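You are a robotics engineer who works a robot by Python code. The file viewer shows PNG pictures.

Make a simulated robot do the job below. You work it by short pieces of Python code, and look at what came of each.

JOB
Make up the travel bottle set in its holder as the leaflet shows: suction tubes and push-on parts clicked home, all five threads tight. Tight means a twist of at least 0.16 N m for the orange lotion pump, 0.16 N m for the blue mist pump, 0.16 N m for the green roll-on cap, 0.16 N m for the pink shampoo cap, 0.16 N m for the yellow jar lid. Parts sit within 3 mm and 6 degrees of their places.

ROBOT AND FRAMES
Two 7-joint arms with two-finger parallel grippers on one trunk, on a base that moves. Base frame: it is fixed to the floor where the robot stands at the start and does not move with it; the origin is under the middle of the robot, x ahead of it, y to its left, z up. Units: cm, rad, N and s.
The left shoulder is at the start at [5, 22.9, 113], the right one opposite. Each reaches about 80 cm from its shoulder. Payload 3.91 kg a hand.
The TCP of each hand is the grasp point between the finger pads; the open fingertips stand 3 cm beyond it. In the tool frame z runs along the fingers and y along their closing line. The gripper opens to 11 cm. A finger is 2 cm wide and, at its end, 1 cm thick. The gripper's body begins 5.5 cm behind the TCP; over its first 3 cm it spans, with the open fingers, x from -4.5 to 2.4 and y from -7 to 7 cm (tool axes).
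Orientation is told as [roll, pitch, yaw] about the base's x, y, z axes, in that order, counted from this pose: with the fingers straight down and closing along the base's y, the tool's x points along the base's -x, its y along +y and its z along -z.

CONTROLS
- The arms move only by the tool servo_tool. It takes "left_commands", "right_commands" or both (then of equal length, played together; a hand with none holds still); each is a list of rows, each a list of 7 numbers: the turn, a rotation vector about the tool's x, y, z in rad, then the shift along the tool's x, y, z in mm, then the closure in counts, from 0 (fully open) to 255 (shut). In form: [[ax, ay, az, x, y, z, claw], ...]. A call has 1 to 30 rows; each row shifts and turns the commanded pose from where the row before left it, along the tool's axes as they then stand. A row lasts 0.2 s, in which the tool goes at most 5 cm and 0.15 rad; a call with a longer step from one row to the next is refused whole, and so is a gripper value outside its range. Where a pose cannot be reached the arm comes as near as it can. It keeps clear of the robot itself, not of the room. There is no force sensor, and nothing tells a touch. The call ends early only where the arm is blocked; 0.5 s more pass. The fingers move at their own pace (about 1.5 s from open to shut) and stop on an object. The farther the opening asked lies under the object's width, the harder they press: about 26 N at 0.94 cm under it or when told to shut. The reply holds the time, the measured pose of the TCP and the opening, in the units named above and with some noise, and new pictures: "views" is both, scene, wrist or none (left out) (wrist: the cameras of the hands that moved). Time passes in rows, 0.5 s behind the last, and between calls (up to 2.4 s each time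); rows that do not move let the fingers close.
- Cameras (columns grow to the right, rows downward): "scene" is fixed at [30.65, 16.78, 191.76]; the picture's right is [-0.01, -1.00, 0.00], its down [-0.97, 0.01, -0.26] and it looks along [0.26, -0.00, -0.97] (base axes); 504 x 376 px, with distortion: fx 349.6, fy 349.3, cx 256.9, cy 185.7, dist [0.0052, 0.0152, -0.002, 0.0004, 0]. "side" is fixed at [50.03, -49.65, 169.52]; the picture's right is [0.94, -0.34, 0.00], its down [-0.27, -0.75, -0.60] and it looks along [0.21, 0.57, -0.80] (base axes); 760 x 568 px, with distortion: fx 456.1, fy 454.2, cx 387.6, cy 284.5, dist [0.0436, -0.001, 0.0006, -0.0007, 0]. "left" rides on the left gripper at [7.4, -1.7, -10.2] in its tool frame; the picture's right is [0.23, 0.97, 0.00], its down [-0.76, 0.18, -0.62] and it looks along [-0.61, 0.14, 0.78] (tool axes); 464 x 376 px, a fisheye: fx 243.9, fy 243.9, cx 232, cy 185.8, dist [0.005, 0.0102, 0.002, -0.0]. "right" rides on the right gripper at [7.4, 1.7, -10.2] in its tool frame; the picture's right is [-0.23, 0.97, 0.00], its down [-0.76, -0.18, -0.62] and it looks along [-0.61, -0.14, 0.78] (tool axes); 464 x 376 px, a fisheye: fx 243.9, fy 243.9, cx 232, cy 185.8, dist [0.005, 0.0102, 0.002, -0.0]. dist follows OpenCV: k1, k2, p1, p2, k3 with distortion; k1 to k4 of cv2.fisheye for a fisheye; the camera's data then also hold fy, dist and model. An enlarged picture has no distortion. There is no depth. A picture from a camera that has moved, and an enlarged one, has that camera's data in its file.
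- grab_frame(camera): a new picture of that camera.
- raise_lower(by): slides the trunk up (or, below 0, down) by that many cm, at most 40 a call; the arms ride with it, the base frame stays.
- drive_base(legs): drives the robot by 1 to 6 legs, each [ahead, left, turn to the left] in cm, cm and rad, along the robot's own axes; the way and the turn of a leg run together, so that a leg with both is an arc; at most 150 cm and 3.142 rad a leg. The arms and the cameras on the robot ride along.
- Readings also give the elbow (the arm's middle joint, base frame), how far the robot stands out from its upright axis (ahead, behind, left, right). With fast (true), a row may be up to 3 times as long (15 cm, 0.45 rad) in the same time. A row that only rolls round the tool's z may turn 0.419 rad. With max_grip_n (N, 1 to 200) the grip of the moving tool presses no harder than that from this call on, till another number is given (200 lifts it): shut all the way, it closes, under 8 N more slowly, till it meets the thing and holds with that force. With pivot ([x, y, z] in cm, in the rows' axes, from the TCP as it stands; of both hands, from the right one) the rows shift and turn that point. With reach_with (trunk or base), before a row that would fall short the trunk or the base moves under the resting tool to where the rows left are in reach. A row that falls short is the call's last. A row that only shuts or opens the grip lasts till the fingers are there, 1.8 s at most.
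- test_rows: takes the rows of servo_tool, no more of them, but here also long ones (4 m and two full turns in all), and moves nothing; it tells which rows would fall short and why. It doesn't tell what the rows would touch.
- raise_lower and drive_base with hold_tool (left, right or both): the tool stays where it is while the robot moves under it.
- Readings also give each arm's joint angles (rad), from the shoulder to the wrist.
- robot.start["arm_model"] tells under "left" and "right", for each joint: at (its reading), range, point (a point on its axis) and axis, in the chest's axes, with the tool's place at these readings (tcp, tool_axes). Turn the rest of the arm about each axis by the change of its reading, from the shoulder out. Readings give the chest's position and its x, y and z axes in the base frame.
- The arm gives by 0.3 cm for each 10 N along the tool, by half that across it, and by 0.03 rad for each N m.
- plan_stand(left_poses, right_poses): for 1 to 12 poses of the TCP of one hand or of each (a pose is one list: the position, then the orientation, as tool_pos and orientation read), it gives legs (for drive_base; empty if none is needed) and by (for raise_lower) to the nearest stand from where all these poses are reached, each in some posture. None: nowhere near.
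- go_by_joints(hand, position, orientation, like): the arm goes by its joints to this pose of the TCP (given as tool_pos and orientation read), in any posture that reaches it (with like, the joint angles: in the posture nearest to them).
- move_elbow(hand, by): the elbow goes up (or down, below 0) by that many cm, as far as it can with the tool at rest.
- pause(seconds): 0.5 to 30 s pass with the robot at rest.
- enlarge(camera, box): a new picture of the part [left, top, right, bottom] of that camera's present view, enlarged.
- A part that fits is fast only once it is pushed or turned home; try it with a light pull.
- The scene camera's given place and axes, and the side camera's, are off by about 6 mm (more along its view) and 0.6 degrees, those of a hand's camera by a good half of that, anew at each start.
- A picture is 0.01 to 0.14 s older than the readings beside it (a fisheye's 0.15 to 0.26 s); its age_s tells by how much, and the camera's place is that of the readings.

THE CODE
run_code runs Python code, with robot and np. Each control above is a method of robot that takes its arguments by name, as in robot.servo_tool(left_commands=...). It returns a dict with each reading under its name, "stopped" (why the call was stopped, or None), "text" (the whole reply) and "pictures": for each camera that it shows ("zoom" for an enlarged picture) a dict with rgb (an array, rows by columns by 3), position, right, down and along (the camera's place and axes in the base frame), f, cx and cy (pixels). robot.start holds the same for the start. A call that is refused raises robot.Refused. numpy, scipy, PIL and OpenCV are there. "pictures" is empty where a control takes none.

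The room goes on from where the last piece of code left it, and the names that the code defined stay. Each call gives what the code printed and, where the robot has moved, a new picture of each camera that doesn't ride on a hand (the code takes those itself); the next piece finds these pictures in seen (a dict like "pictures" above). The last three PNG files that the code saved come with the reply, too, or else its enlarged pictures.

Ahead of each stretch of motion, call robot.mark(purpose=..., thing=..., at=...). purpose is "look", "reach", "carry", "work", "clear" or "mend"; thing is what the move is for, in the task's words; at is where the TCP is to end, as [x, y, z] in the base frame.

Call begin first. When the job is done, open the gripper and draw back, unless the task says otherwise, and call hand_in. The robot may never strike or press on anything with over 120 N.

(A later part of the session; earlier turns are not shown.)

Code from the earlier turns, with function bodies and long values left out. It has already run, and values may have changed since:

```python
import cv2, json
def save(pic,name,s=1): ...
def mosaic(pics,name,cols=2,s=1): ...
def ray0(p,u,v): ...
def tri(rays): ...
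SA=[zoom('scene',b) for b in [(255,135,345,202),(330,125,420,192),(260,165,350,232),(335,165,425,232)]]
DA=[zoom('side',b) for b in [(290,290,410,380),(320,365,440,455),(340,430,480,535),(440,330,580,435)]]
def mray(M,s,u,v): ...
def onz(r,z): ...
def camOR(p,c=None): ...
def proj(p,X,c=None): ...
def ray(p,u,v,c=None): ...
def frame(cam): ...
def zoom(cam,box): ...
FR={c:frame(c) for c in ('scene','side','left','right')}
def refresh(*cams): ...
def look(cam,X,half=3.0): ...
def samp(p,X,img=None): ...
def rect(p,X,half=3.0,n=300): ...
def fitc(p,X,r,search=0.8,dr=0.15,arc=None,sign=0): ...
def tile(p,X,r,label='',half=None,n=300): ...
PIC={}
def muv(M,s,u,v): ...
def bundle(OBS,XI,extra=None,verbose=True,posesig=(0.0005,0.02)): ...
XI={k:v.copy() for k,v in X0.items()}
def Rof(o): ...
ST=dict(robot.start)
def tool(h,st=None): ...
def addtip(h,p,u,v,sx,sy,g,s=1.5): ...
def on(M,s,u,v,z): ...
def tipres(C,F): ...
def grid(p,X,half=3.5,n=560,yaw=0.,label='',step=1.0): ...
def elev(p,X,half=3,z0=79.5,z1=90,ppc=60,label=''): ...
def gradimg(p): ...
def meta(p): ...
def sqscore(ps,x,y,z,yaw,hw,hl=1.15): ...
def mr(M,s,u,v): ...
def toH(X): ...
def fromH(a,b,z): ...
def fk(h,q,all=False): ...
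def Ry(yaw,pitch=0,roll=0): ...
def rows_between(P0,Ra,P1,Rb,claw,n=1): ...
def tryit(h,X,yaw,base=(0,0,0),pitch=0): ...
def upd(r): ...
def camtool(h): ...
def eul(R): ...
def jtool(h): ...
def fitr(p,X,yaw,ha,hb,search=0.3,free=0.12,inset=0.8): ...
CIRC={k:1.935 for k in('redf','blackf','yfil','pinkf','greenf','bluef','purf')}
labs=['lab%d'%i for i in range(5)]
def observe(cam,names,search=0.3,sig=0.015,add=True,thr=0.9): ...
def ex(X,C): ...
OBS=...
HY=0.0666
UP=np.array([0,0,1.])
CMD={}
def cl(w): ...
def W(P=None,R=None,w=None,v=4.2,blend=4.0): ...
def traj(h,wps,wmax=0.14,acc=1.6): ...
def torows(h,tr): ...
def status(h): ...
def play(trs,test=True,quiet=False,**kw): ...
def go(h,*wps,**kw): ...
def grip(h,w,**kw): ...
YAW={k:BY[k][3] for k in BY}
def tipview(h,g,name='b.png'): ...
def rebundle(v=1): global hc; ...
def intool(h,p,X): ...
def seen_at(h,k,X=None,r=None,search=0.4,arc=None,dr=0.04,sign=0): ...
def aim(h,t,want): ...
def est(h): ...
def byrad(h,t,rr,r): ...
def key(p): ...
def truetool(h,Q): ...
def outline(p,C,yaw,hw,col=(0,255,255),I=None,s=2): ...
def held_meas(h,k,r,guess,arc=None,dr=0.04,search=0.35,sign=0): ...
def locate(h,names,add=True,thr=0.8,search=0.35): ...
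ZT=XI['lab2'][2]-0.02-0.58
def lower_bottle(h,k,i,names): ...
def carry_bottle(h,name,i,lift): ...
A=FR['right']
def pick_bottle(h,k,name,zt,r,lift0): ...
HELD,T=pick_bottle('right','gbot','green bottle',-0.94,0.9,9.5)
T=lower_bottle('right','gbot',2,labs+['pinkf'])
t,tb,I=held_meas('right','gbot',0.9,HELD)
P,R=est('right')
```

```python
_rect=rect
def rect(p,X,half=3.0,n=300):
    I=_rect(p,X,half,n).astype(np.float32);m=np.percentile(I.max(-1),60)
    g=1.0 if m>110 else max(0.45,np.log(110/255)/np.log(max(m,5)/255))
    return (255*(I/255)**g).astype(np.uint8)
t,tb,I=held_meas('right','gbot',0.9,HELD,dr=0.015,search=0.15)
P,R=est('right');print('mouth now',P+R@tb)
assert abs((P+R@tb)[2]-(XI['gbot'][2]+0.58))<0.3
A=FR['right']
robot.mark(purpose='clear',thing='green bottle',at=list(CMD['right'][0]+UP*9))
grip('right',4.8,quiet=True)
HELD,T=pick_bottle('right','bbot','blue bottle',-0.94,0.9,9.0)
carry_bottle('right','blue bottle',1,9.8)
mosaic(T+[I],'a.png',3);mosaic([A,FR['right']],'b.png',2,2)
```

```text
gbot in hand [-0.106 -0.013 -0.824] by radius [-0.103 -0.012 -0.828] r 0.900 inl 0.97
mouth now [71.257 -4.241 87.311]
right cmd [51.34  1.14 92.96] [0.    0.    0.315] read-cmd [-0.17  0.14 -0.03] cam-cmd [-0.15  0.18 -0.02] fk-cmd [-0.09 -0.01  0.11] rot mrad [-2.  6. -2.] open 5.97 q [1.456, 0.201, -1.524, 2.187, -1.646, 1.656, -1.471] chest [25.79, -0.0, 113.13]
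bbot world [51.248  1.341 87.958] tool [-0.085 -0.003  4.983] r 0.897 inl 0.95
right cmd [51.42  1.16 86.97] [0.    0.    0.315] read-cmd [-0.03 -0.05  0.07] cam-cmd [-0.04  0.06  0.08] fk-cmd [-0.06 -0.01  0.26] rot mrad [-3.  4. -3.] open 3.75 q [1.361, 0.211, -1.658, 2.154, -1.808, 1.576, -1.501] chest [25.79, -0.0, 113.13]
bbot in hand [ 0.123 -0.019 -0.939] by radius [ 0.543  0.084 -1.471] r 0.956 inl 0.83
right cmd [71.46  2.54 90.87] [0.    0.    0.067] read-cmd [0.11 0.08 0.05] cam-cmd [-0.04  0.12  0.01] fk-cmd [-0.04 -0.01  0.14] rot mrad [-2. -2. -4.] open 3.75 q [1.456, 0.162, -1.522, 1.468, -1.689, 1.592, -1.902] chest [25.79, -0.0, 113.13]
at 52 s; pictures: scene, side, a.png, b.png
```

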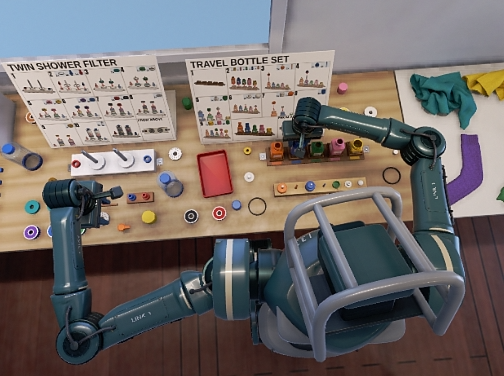

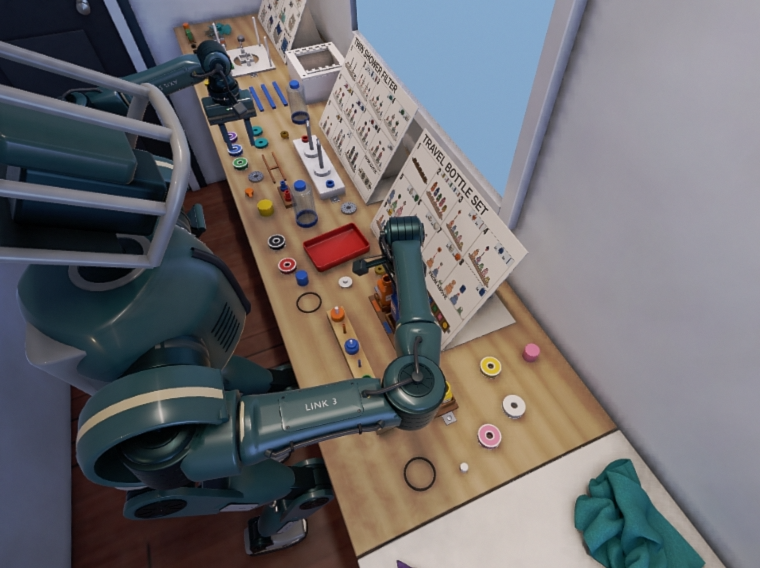

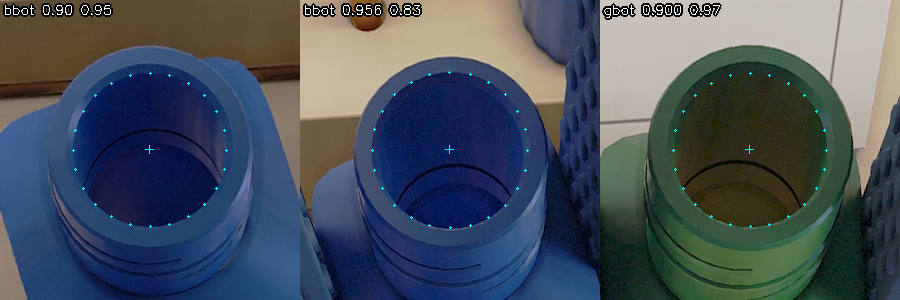

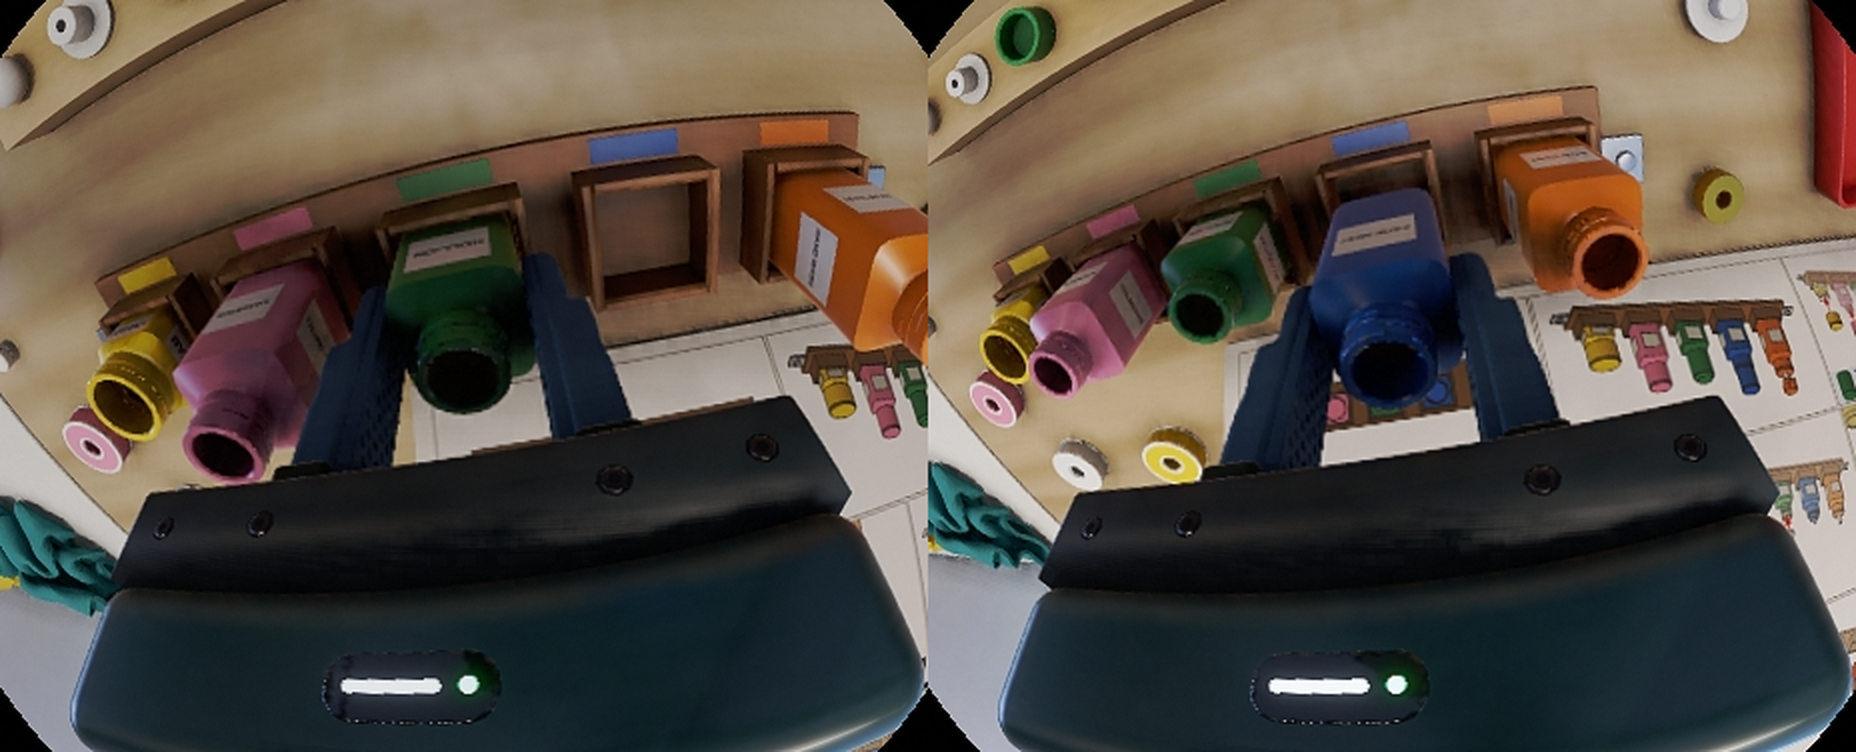

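```python
t,HELD,I=held_meas('right','bbot',0.9,[0.05,0,-0.85],dr=0.012,search=0.2)
t2,tb2,I2=held_meas('right','bbot',0.96,[0.05,0,-0.91],dr=0.012,search=0.2)
assert abs(HELD[2]+0.85)<0.15
P,R,T=locate('right',labs+['pinkf']);B=P+R@(HELD+[0,0,XI['bbot'][2]-ZT]);S=XI['soc1'];print(B,S)
d=np.array([S[0]-B[0],S[1]-B[1],ZT+0.55-B[2]]);print(d);assert np.abs(d[:2]).max()<0.8 and -4<d[2]<-2.5
Pn=CMD['right'][0]+d
go('right',W(Pn+UP*2.45,v=0.8,blend=0.3),W(Pn,v=0.8))
t,tb,I3=held_meas('right','bbot',0.9,HELD,dr=0.012,search=0.2)
P,R=est('right');print('mouth now',P+R@tb,XI['bbot'][2]+0.58)
mosaic([I,I2,I3],'a.png',3);save(FR['right'],'b.png',2)
```

```text
bbot in hand [ 0.124 -0.026 -0.85 ] by radius [ 0.143 -0.021 -0.874] r 0.902 inl 1.00
bbot in hand [ 0.096 -0.026 -0.91 ] by radius [ 0.117 -0.021 -0.937] r 0.963 inl 0.78
located by ['lab0', 'lab1', 'lab2', 'lab3', 'lab4', 'pinkf'] res [0.2 0.6 1.4 0.3 0.1 0.3] true-cmd [-0.06   0.043  0.095] est-cmd [-0.002  0.047  0.085] rot [-4.3  0.8  0.3]
[71.249  2.521 83.749] [70.843  2.454 82.202]
[-0.406 -0.067 -3.329]
right cmd [71.05  2.47 87.54] [0.    0.    0.067] read-cmd [-0.04  0.11  0.17] cam-cmd [-0.05 -0.06  0.15] fk-cmd [-0.08  0.04  0.31] rot mrad [-2. -0. -2.] open 3.75 q [1.407, 0.164, -1.56, 1.47, -1.731, 1.541, -1.897] chest [25.76, -0.01, 113.13]
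bbot in hand [ 0.142 -0.021 -0.874] by radius [ 0.136 -0.022 -0.866] r 0.899 inl 0.94
mouth now [70.855  2.477 88.64 ] 88.53797707387795
at 53 s; pictures: scene, side, a.png, b.png
```

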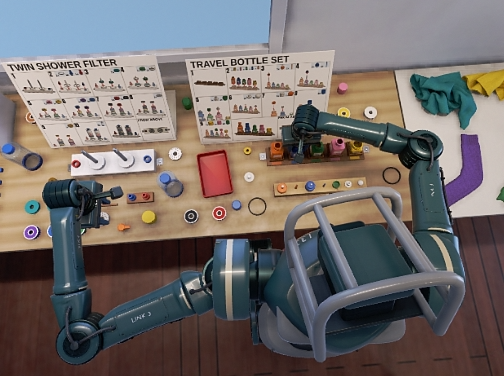

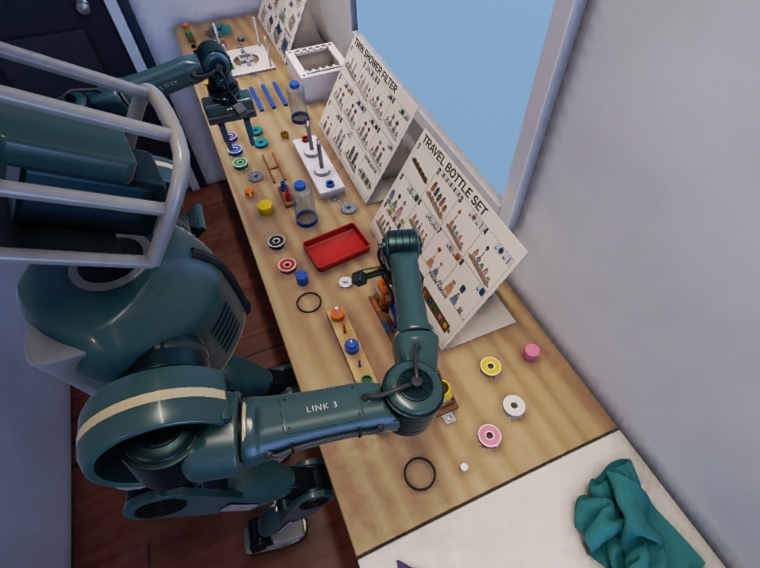

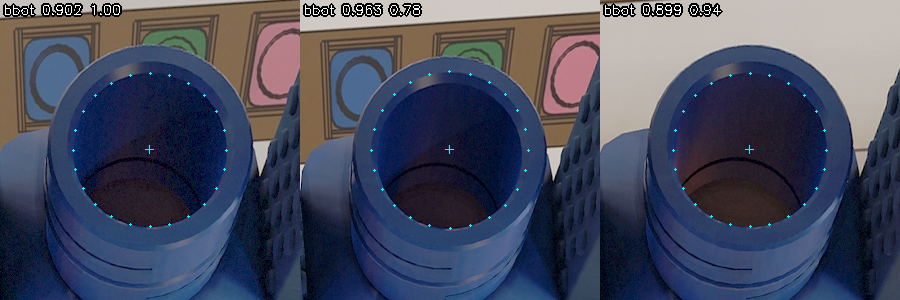

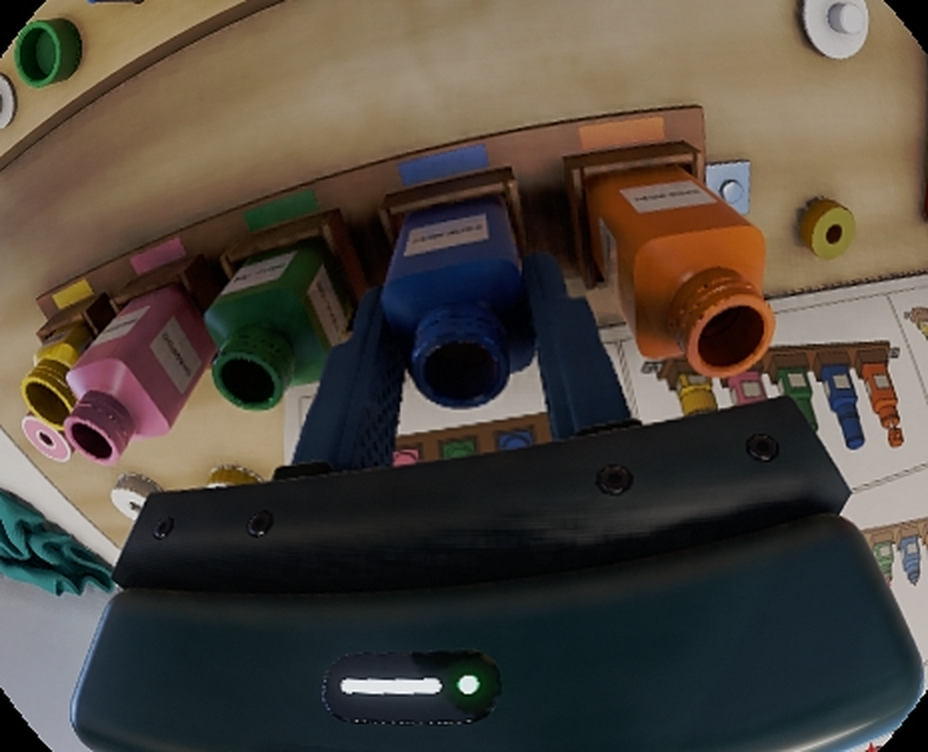

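```python
Q=rebundle(1)
for k,i in (('bbot',1),('gbot',2),('pbot',3),('ybot',4)):
    XI[k+'_in']=XI['soc%d'%i]*[1,1,0]+[0,0,XI[k][2]+0.58];CIRC[k+'_in']=CIRC[k]
robot.mark(purpose='clear',thing='blue bottle',at=list(CMD['right'][0]+UP*7))
grip('right',4.8,quiet=True)
X=XI['opump'];print(X)
robot.mark(purpose='reach',thing='orange lotion pump',at=[X[0],X[1],85.9])
P0=CMD['right'][0].copy()
go('right',W(P0+UP*8.3,blend=2.5),W([X[0]+0.08,X[1],94.5],Ry(0.5),4.4,blend=3),W([X[0]+0.08,X[1],90.5],v=3))
save(FR['right'],'a.png',2)
p=look('right',X-[0,0,1.8],2.5);p2=look('right',XI['otube']-[0,0,1.5],2.5)
mosaic([p,p2],'b.png',2,1.8)
```

```text
scene [-0.006  0.006 -0.004  0.198  0.154 -0.035] [0.001 0.001 0.001 0.134 0.155 0.092] med res 0.018
side [ 0.002 -0.008  0.001 -0.073  0.306  0.437] [0.001 0.001 0.001 0.103 0.111 0.094] med res 0.012
left [ 0.002 -0.002  0.007 -0.076 -0.002  0.639] [0.001 0.001 0.001 0.017 0.039 0.076] med res 0.004
right [-0.002 -0.    -0.001  0.056 -0.028  0.146] [0.001 0.001 0.001 0.019 0.039 0.074] med res 0.008
fing [0.955 0.05  2.991] soc2 [71.269 -4.094 82.139]
[57.979  7.573 86.031]
right cmd [58.06  7.57 90.5 ] [0.  0.  0.5] read-cmd [ 0.04  0.11 -0.04] cam-cmd [-0.08  0.05 -0.09] fk-cmd [-0.14  0.    0.04] rot mrad [-0.  2. -1.] open 4.45 q [1.442, 0.047, -1.573, 1.805, -1.695, 1.592, -1.881] chest [25.79, -0.01, 113.13]
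at 56 s; pictures: scene, side, a.png, b.png
```

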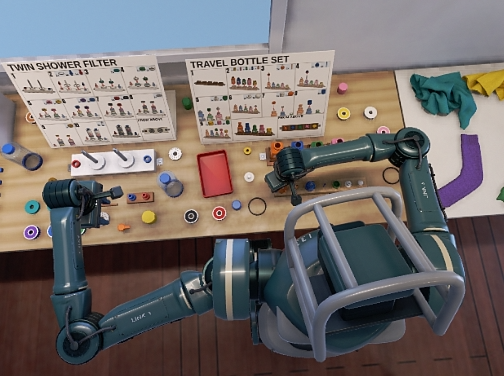

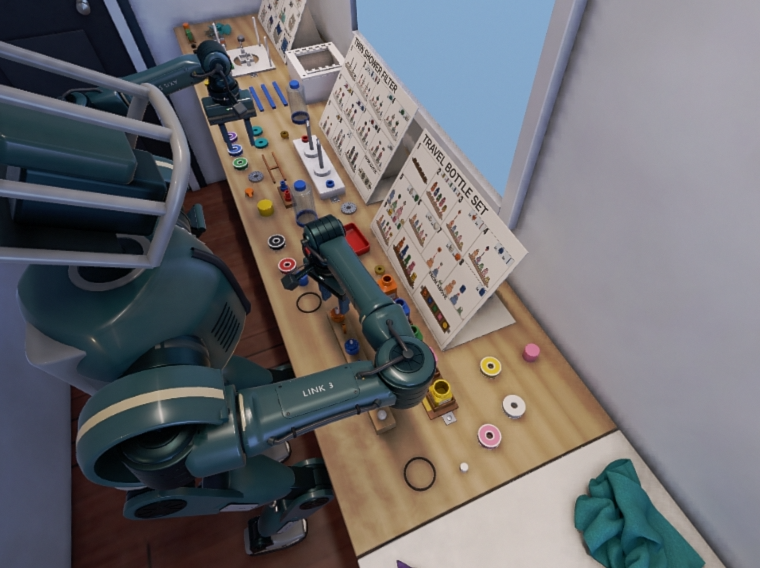

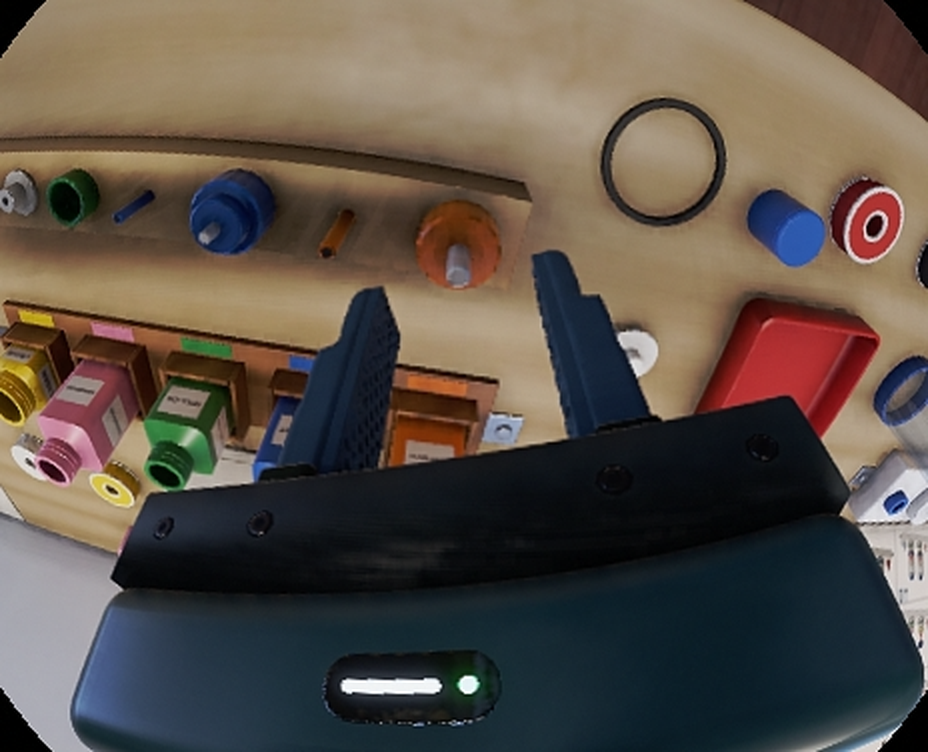

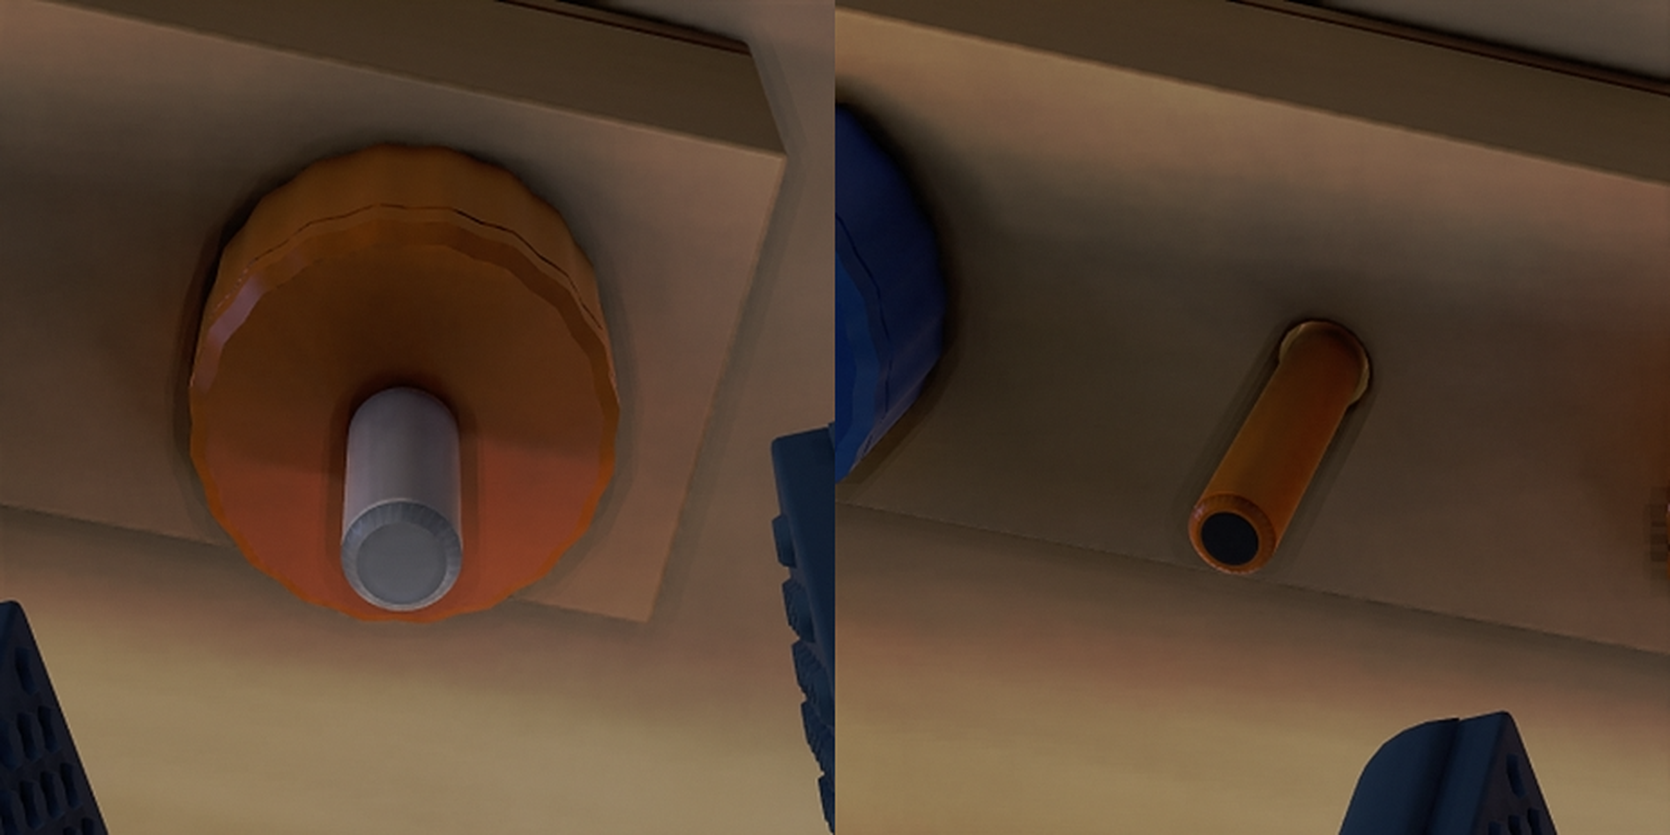

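```python
def addfit(k,p,r,search=0.2,dr=0.02,thr=0.7,sig=0.012,arc=None,sign=0):
    Y,rr,inl,_=fitc(p,XI[k],r,search,dr,arc,sign);I=tile(p,Y,rr,'%s %s %.3f %.2f'%(k,p['cam'][:2],rr,inl),None,200)
    if inl>thr: OBS.append((k,meta(p),proj(p,Y),sig))
    else: cv2.line(I,(0,199),(199,20),(255,0,0),1)
    return I
CIRC.update(otube=0.19,btube=0.15,opump=0.29,bpump=0.16)
OBS=[o for o in OBS if o[0] not in('otube','btube')]
T=[]
for p in (SA[0],DA[0],PIC['otube','left'],look('right',XI['otube'],1)): T.append(addfit('otube',p,0.19))
for p in (SA[0],DA[0],PIC['btube','left'],PIC['btube','right'],look('right',XI['btube'],1)): T.append(addfit('btube',p,0.15))
T.append(addfit('opump',look('right',XI['opump'],1),0.28))
T+=observe('right',['redf','ghous','insert','lab0','lab2','lab3','lab4','gbot_in','pbot_in'],thr=0.8)+observe('scene',['obot_in','ybot_in'])+observe('side',['ybot_in','obot_in'])
Q=rebundle(0)
mosaic(T,'a.png',8)
for k in ('opump','otube','bpump','btube','ghous','insert','obot_in','gbot_in','pbot_in','ybot_in'): print(k,XI[k],toH(XI[k]))
P,R=truetool('right',Q);print('true-cmd',P-CMD['right'][0],'est-cmd',est('right')[0]-CMD['right'][0],eul(R));print('pump in tool',R.T@(XI['opump']-P))
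```

```text
fing [0.954 0.048 2.991] soc2 [71.271 -4.1   82.14 ]
opump [58.011  7.523 86.186] [-12.456  12.48   86.186]
otube [58.283  3.051 85.862] [-12.483   7.999  85.862]
bpump [58.588 -1.434 85.863] [-12.477   3.504  85.863]
btube [58.865 -5.91  85.097] [-12.498  -0.981  85.097]
ghous [59.138 -9.902 83.715] [-12.492  -4.982  83.715]
insert [ 59.405 -13.901  83.86 ] [-12.491  -8.99   83.86 ]
obot_in [70.358  9.03  89.265] [-0.037 13.161 89.265]
gbot_in [71.269 -4.094 87.314] [-0.001  0.006 87.314]
pbot_in [ 71.707 -10.673  88.883] [-0.002 -6.588 88.883]
ybot_in [ 72.144 -17.253  85.48 ] [ -0.004 -13.182  85.48 ]
true-cmd [-0.078  0.1   -0.131] est-cmd [-0.08   0.041 -0.013] [0.002 0.004 0.5  ]
pump in tool [ 0.029 -0.153  4.183]
at 56 s; pictures: a.png
```

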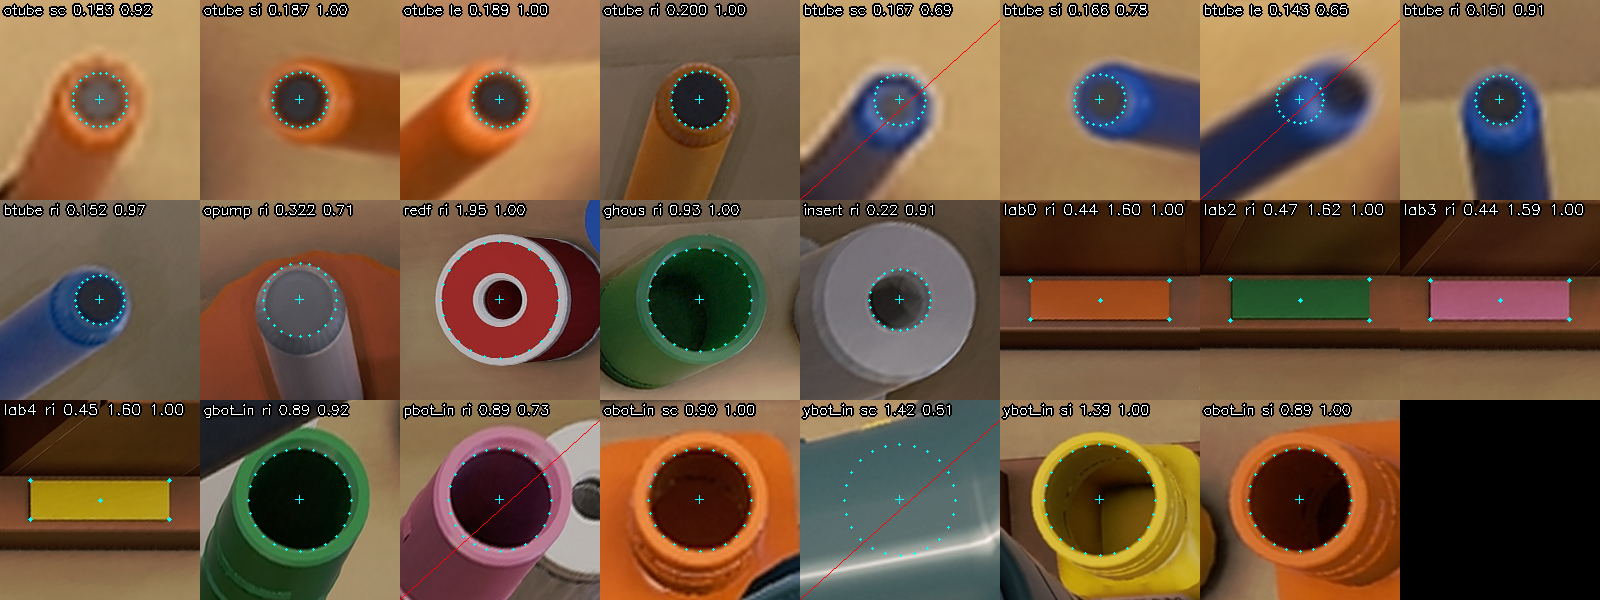

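```python
XI['opump']=fromH(-12.49,12.5,86.11);OBS=[o for o in OBS if o[0]!='opump']
off=(truetool('right',Q)[0]+est('right')[0])/2-CMD['right'][0];off[2]=0.1
P=np.array([*XI['opump'][:2],85.8])-off;print(P)
go('right',W(P+UP*2.8,v=2.5,blend=1),W(P,None,4.2,v=1.5),quiet=True)
grip('right',2.0)
P,R,T=locate('right',['otube','btube','ghous','redf','lab0','lab2','lab3','lab4'],add=False)
print('pump in tool',R.T@(XI['opump']-P))
p=look('right',XI['opump']-[0,0,1.3],2.3)
G=[grid(p,XI['opump']-[0,0,0.11],0.8,401,0.5,'stem',0.4),grid(p,XI['opump']-[0,0,1.85],2,401,0.5,'collar',0.5)]
mosaic([cv2.resize((255*(p['rgb']/255.)**.6).astype(np.uint8),(401,401))]+[(255*(g/255.)**.6).astype(np.uint8) for g in G],'a.png',3,1.5)
```

```text
[58.055  7.471 85.7  ]
right cmd [58.06  7.47 85.7 ] [0.  0.  0.5] read-cmd [-0.21 -0.02  0.18] cam-cmd [-0.08  0.05  0.06] fk-cmd [-0.17  0.01  0.19] rot mrad [-1.  4. -1.] open 3.02 q [1.372, 0.049, -1.656, 1.778, -1.78, 1.52, -1.895] chest [25.79, -0.0, 113.13]
located by ['otube', 'btube', 'lab3'] res [0.3 0.8 0.8] true-cmd [-0.156  0.023 -0.018] est-cmd [-0.154  0.013  0.155] rot [-1.1  5.1  0.3]
pump in tool [-0.088  0.006 -0.428]
at 58 s; pictures: scene, side, a.png
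```

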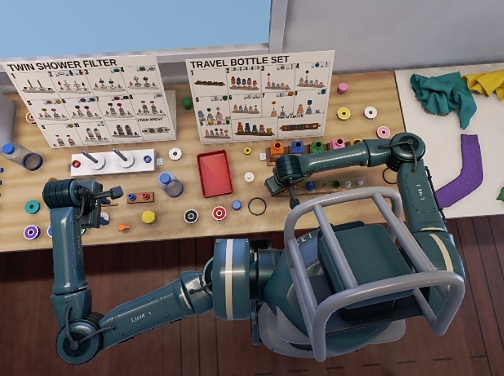

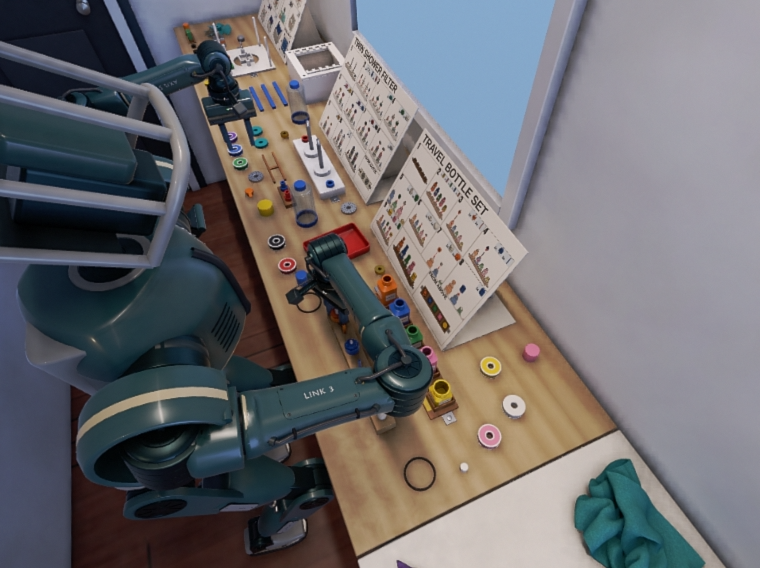

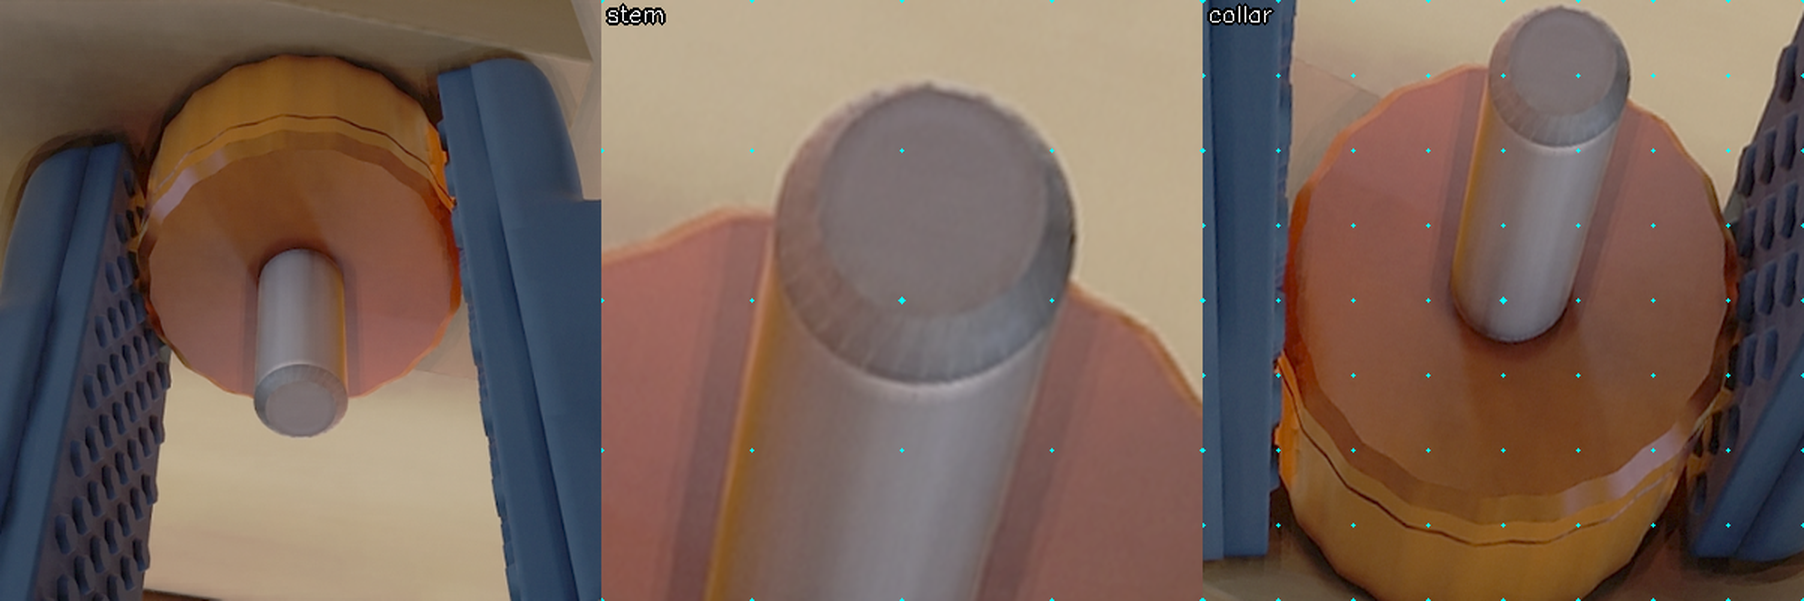

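```python
t,tb,I=held_meas('right','stem',0.4,[-0.1,0,-0.32],dr=0.012,search=0.2)
t2,tb2,I2=held_meas('right','collar',1.43,[-0.1,0,1.42],dr=0.03,search=0.2,arc=(60,300))
HELD=np.array([-0.12,0,-0.32])
P0=CMD['right'][0].copy();d=XI['otube']-XI['opump'];d[2]=0
robot.mark(purpose='carry',thing='orange lotion pump',at=list(P0+d+UP*3.9))
go('right',W(P0+UP*7.0,v=2.5,blend=1.2),W(P0+d+UP*7.0,v=2.5,blend=0.7),W(P0+d+UP*5.8,v=1.2))
t3,tb3,I3=held_meas('right','stem',0.4,HELD,dr=0.012,search=0.2)
P,R,T=locate('right',['otube','btube','ghous','insert','redf','lab0','lab2','lab3','lab4'],add=False)
print('tube in tool',R.T@(XI['otube']-P))
mosaic([I,I2,I3],'a.png',3)
def bright(p,g=0.6): return (255*((p['rgb'] if isinstance(p,dict) else p)/255.)**g).astype(np.uint8)
mosaic([bright(look('right',XI['otube']+[0,0,1.5],3.5)),bright(look('side',XI['otube']+[0,0,2],3.5))],'b.png',2,1.3)
```

```text
stem in hand [-0.132 -0.024 -0.32 ] by radius [-0.186 -0.037 -0.249] r 0.397 inl 0.91
collar in hand [-0.095 -0.014  1.42 ] by radius [-0.116 -0.019  1.453] r 1.426 inl 0.88
right cmd [58.36  2.98 91.5 ] [0.  0.  0.5] read-cmd [ 0.04 -0.11  0.14] cam-cmd [-0.15 -0.05 -0.1 ] fk-cmd [-0.08 -0.13  0.13] rot mrad [-1.  4. -1.] open 3.02 q [1.463, 0.201, -1.555, 1.941, -1.667, 1.604, -1.901] chest [25.79, 0.01, 113.13]
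stem in hand [-0.125 -0.02  -0.32 ] by radius [-0.312 -0.064 -0.075] r 0.390 inl 0.86
located by ['btube', 'ghous', 'insert', 'redf', 'lab2', 'lab3', 'lab4'] res [0.4 0.4 1.3 0.5 0.9 0.8 1.1] true-cmd [-0.044 -0.08   0.153] est-cmd [-0.064 -0.103  0.076] rot [-0.7  4.9  0.1]
tube in tool [-0.068  0.138  5.791]
at 60 s; pictures: scene, side, a.png, b.png
```

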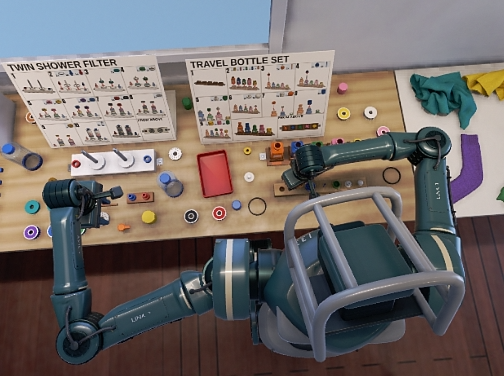

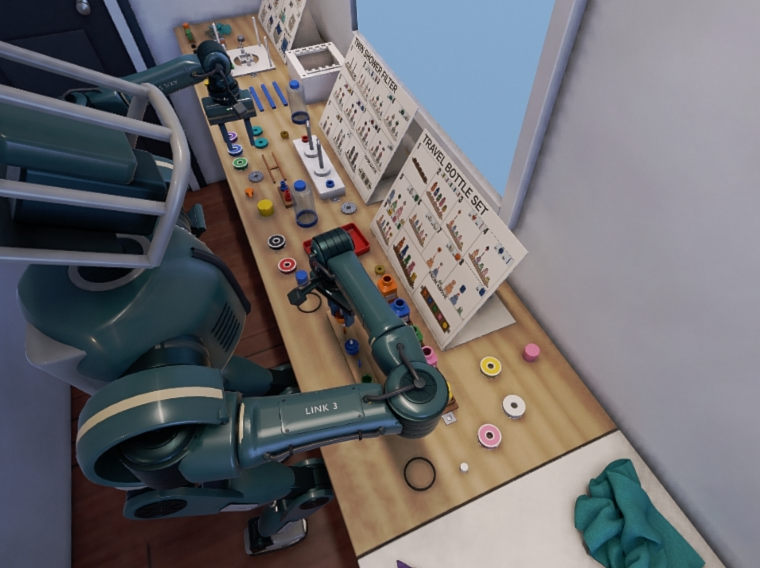

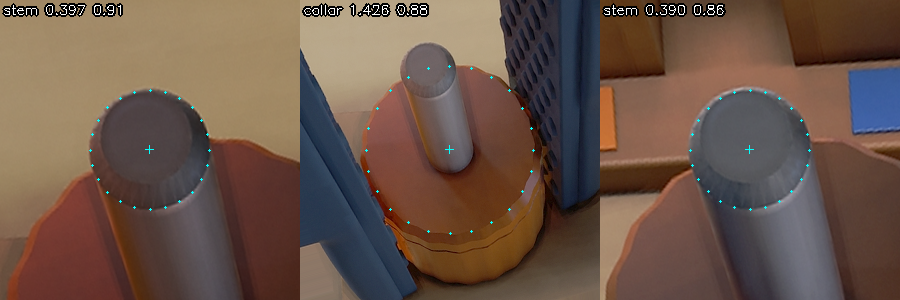

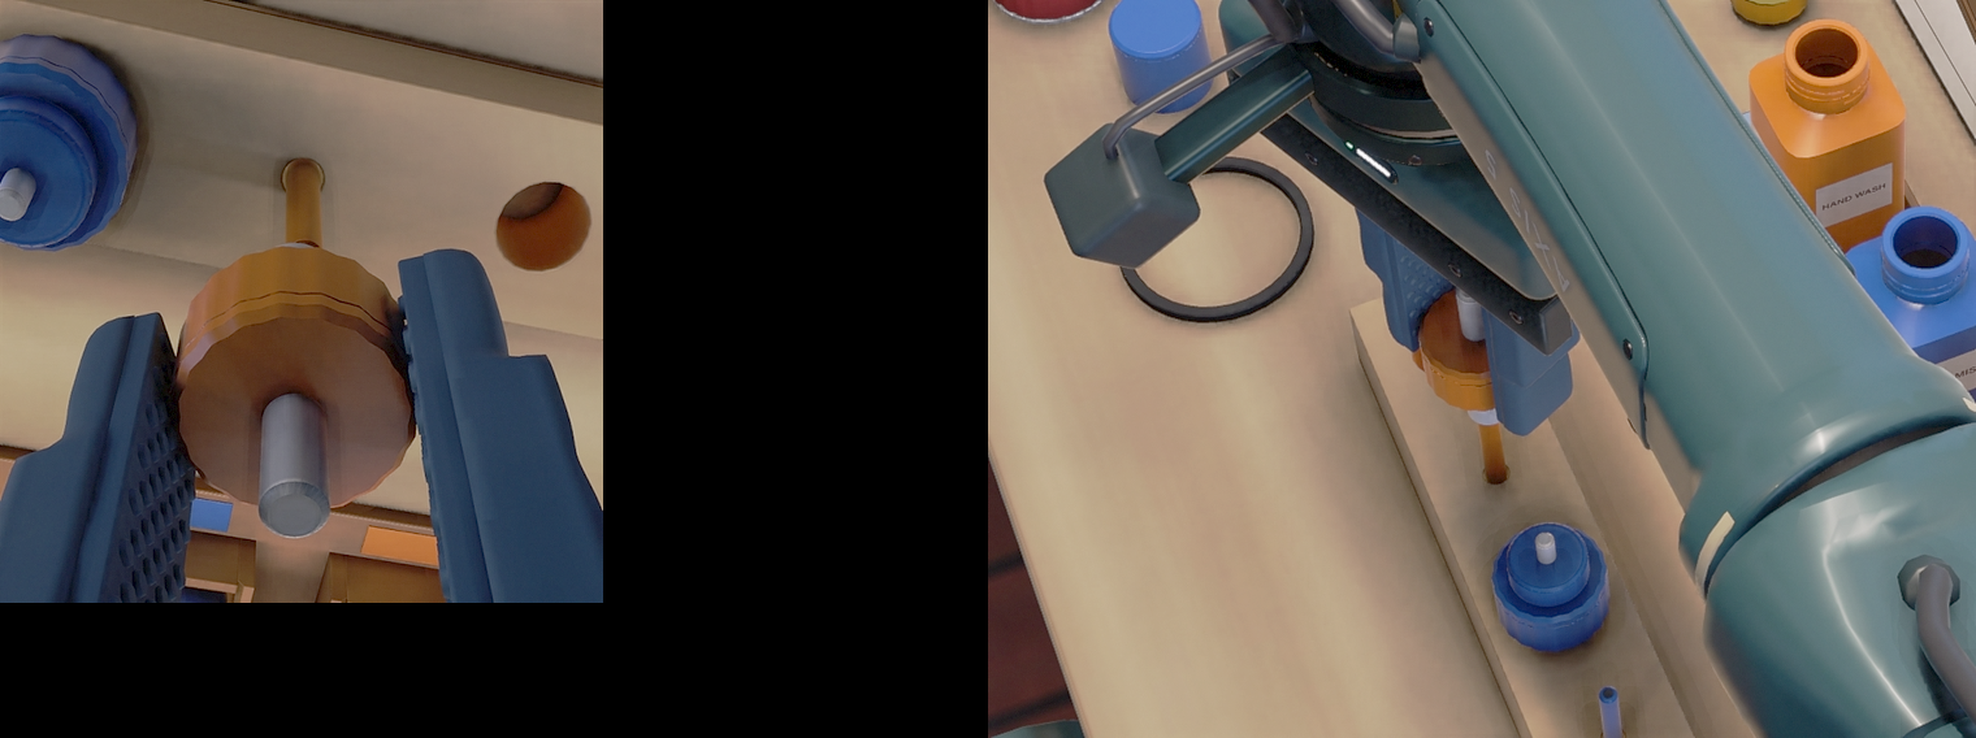

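```python
X=XI['otube']
p=look('side',X+[0,0,1],2);p2=look('right',X+[0,0,0],1.6)
mosaic([bright(elev(p,X,2,82,90,100,'side')),bright(elev(p2,X,2,82,90,100,'right'))],'a.png',2)
print(camOR(p)[0],camOR(p2)[0])
```

```text
[ 49.963 -49.624 168.975] [ 51.007   0.978 101.495]
at 60 s; pictures: a.png
```

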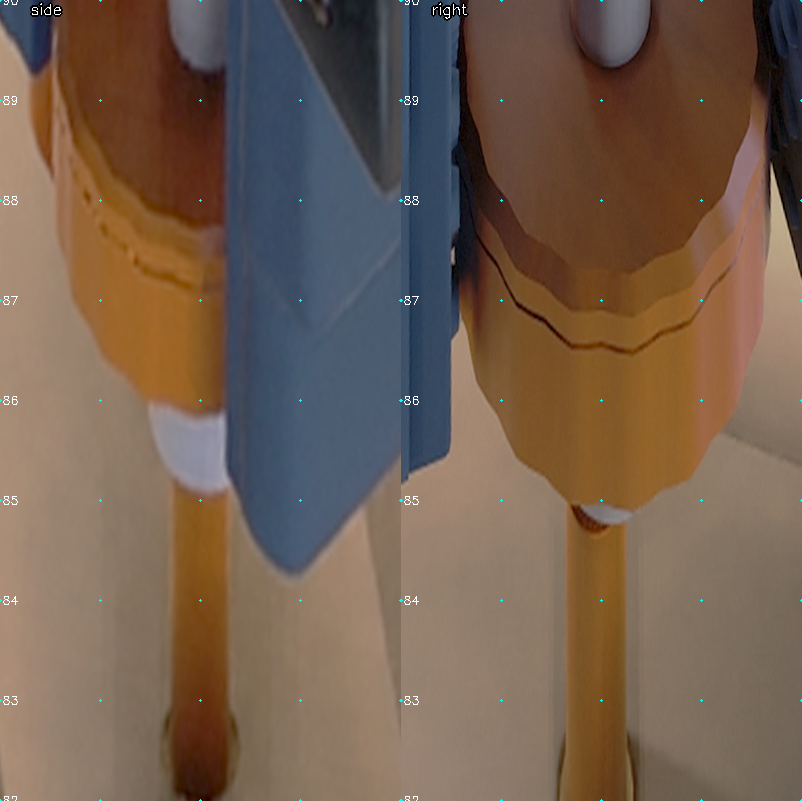

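```python
robot.mark(purpose='work',thing='orange suction tube',at=list(CMD['right'][0]-UP*1.8))
P1=CMD['right'][0]+CMD['right'][1]@np.array([0.04,0.155,0])
go('right',W(P1-UP*0.05,v=0.3,blend=0.05),W(P1-UP*1.15,v=0.35))
LM=['btube','ghous','insert','redf','lab2','lab3','lab4']
P,R,T=locate('right',LM,add=False);t3,tb3,I3=held_meas('right','stem',0.4,HELD,dr=0.012,search=0.25)
p=look('side',X+[0,0,1],2);p2=look('right',X+[0,0,0],1.6)
mosaic([bright(elev(p,X,2,81,89,100,'side')),bright(elev(p2,X,2,81,89,100,'right'))],'a.png',2)
```

```text
right cmd [58.25  3.1  90.35] [0.  0.  0.5] read-cmd [-0.04 -0.08  0.12] cam-cmd [-0.03  0.09  0.06] fk-cmd [-0.02 -0.03  0.22] rot mrad [-1.  4. -1.] open 3.02 q [1.445, 0.195, -1.574, 1.934, -1.693, 1.588, -1.899] chest [25.78, -0.0, 113.14]
located by ['btube', 'ghous', 'insert', 'redf', 'lab3', 'lab4'] res [0.3 0.4 1.3 0.  0.7 0.8] true-cmd [-0.02  -0.019  0.054] est-cmd [-0.027 -0.012  0.154] rot [-0.9  4.5 -0.5]
stem in hand [-0.142 -0.025 -0.32 ] by radius [-0.074 -0.009 -0.409] r 0.404 inl 0.78
at 61 s; pictures: scene, side, a.png
```

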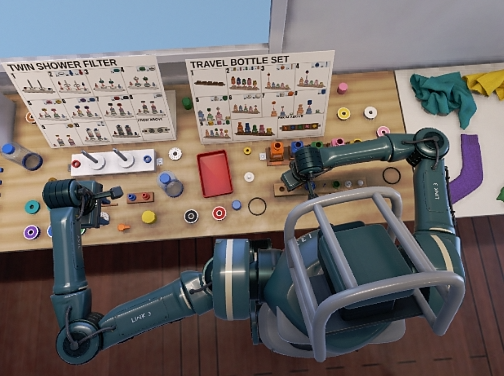

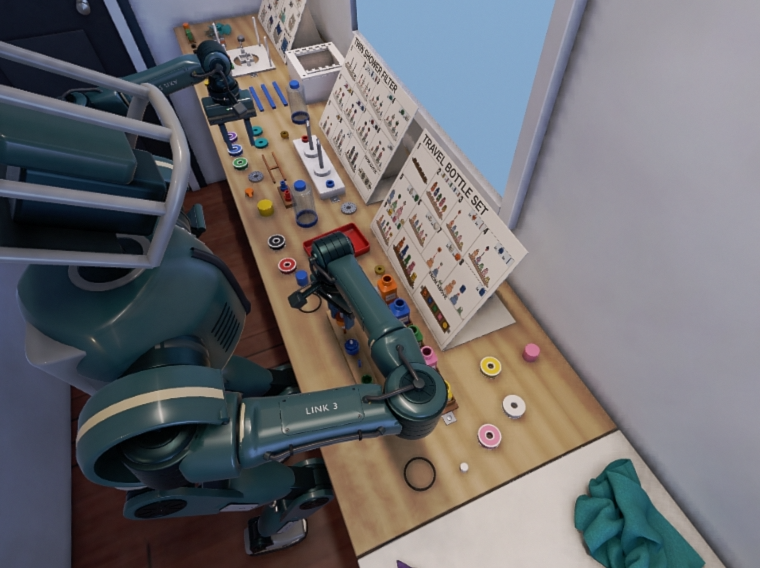

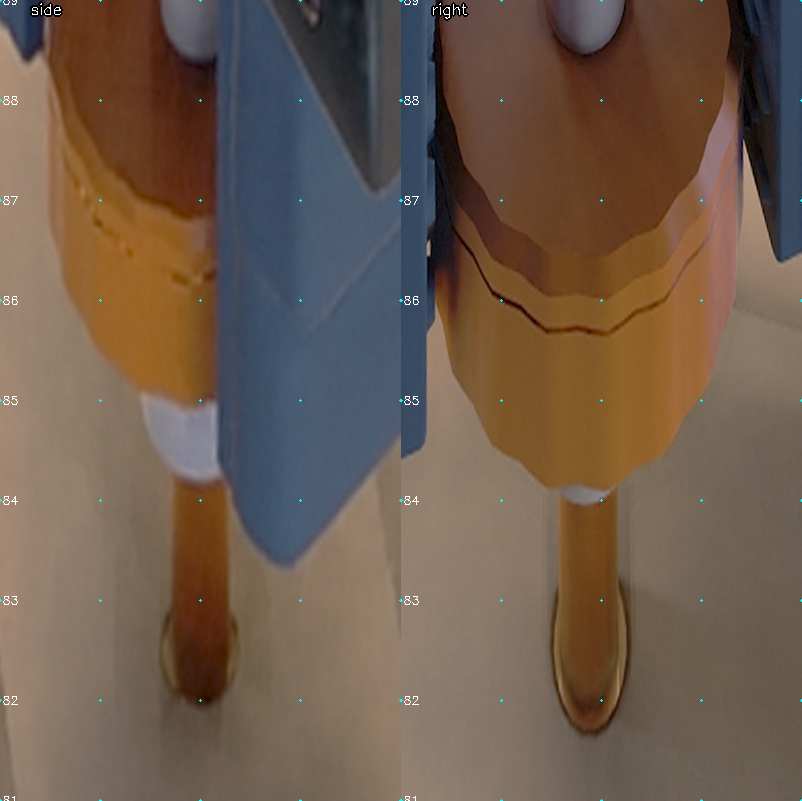

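```python
def push(h,dz,v=0.3): 
    go(h,W(CMD[h][0]-UP*dz,v=v))
push('right',0.6)
P,R,T=locate('right',LM,add=False);t3,tb3,I3=held_meas('right','stem',0.4,HELD,dr=0.012,search=0.25)
p=look('side',X+[0,0,1],2);p2=look('right',X+[0,0,0],1.6)
mosaic([bright(elev(p,X,2,81,89,100,'side')),bright(elev(p2,X,2,81,89,100,'right'))],'a.png',2)
```

```text
right cmd [58.25  3.1  89.75] [0.  0.  0.5] read-cmd [0.03 0.04 0.71] cam-cmd [-0.08 -0.    0.72] fk-cmd [-0.07  0.04  0.74] rot mrad [ 4. -3.  1.] open 3.02 q [1.445, 0.194, -1.576, 1.936, -1.698, 1.587, -1.897] chest [25.72, 0.04, 113.09]
located by ['btube', 'ghous', 'insert', 'redf', 'lab3', 'lab4'] res [0.5 0.5 1.5 0.1 1.  0.8] true-cmd [-0.086  0.008  0.573] est-cmd [-0.051  0.028  0.728] rot [ 0.9  0.5 -0.7]
stem in hand [-0.142 -0.025 -0.32 ] by radius [-0.063 -0.006 -0.424] r 0.404 inl 0.85
at 62 s; pictures: scene, side, a.png
```

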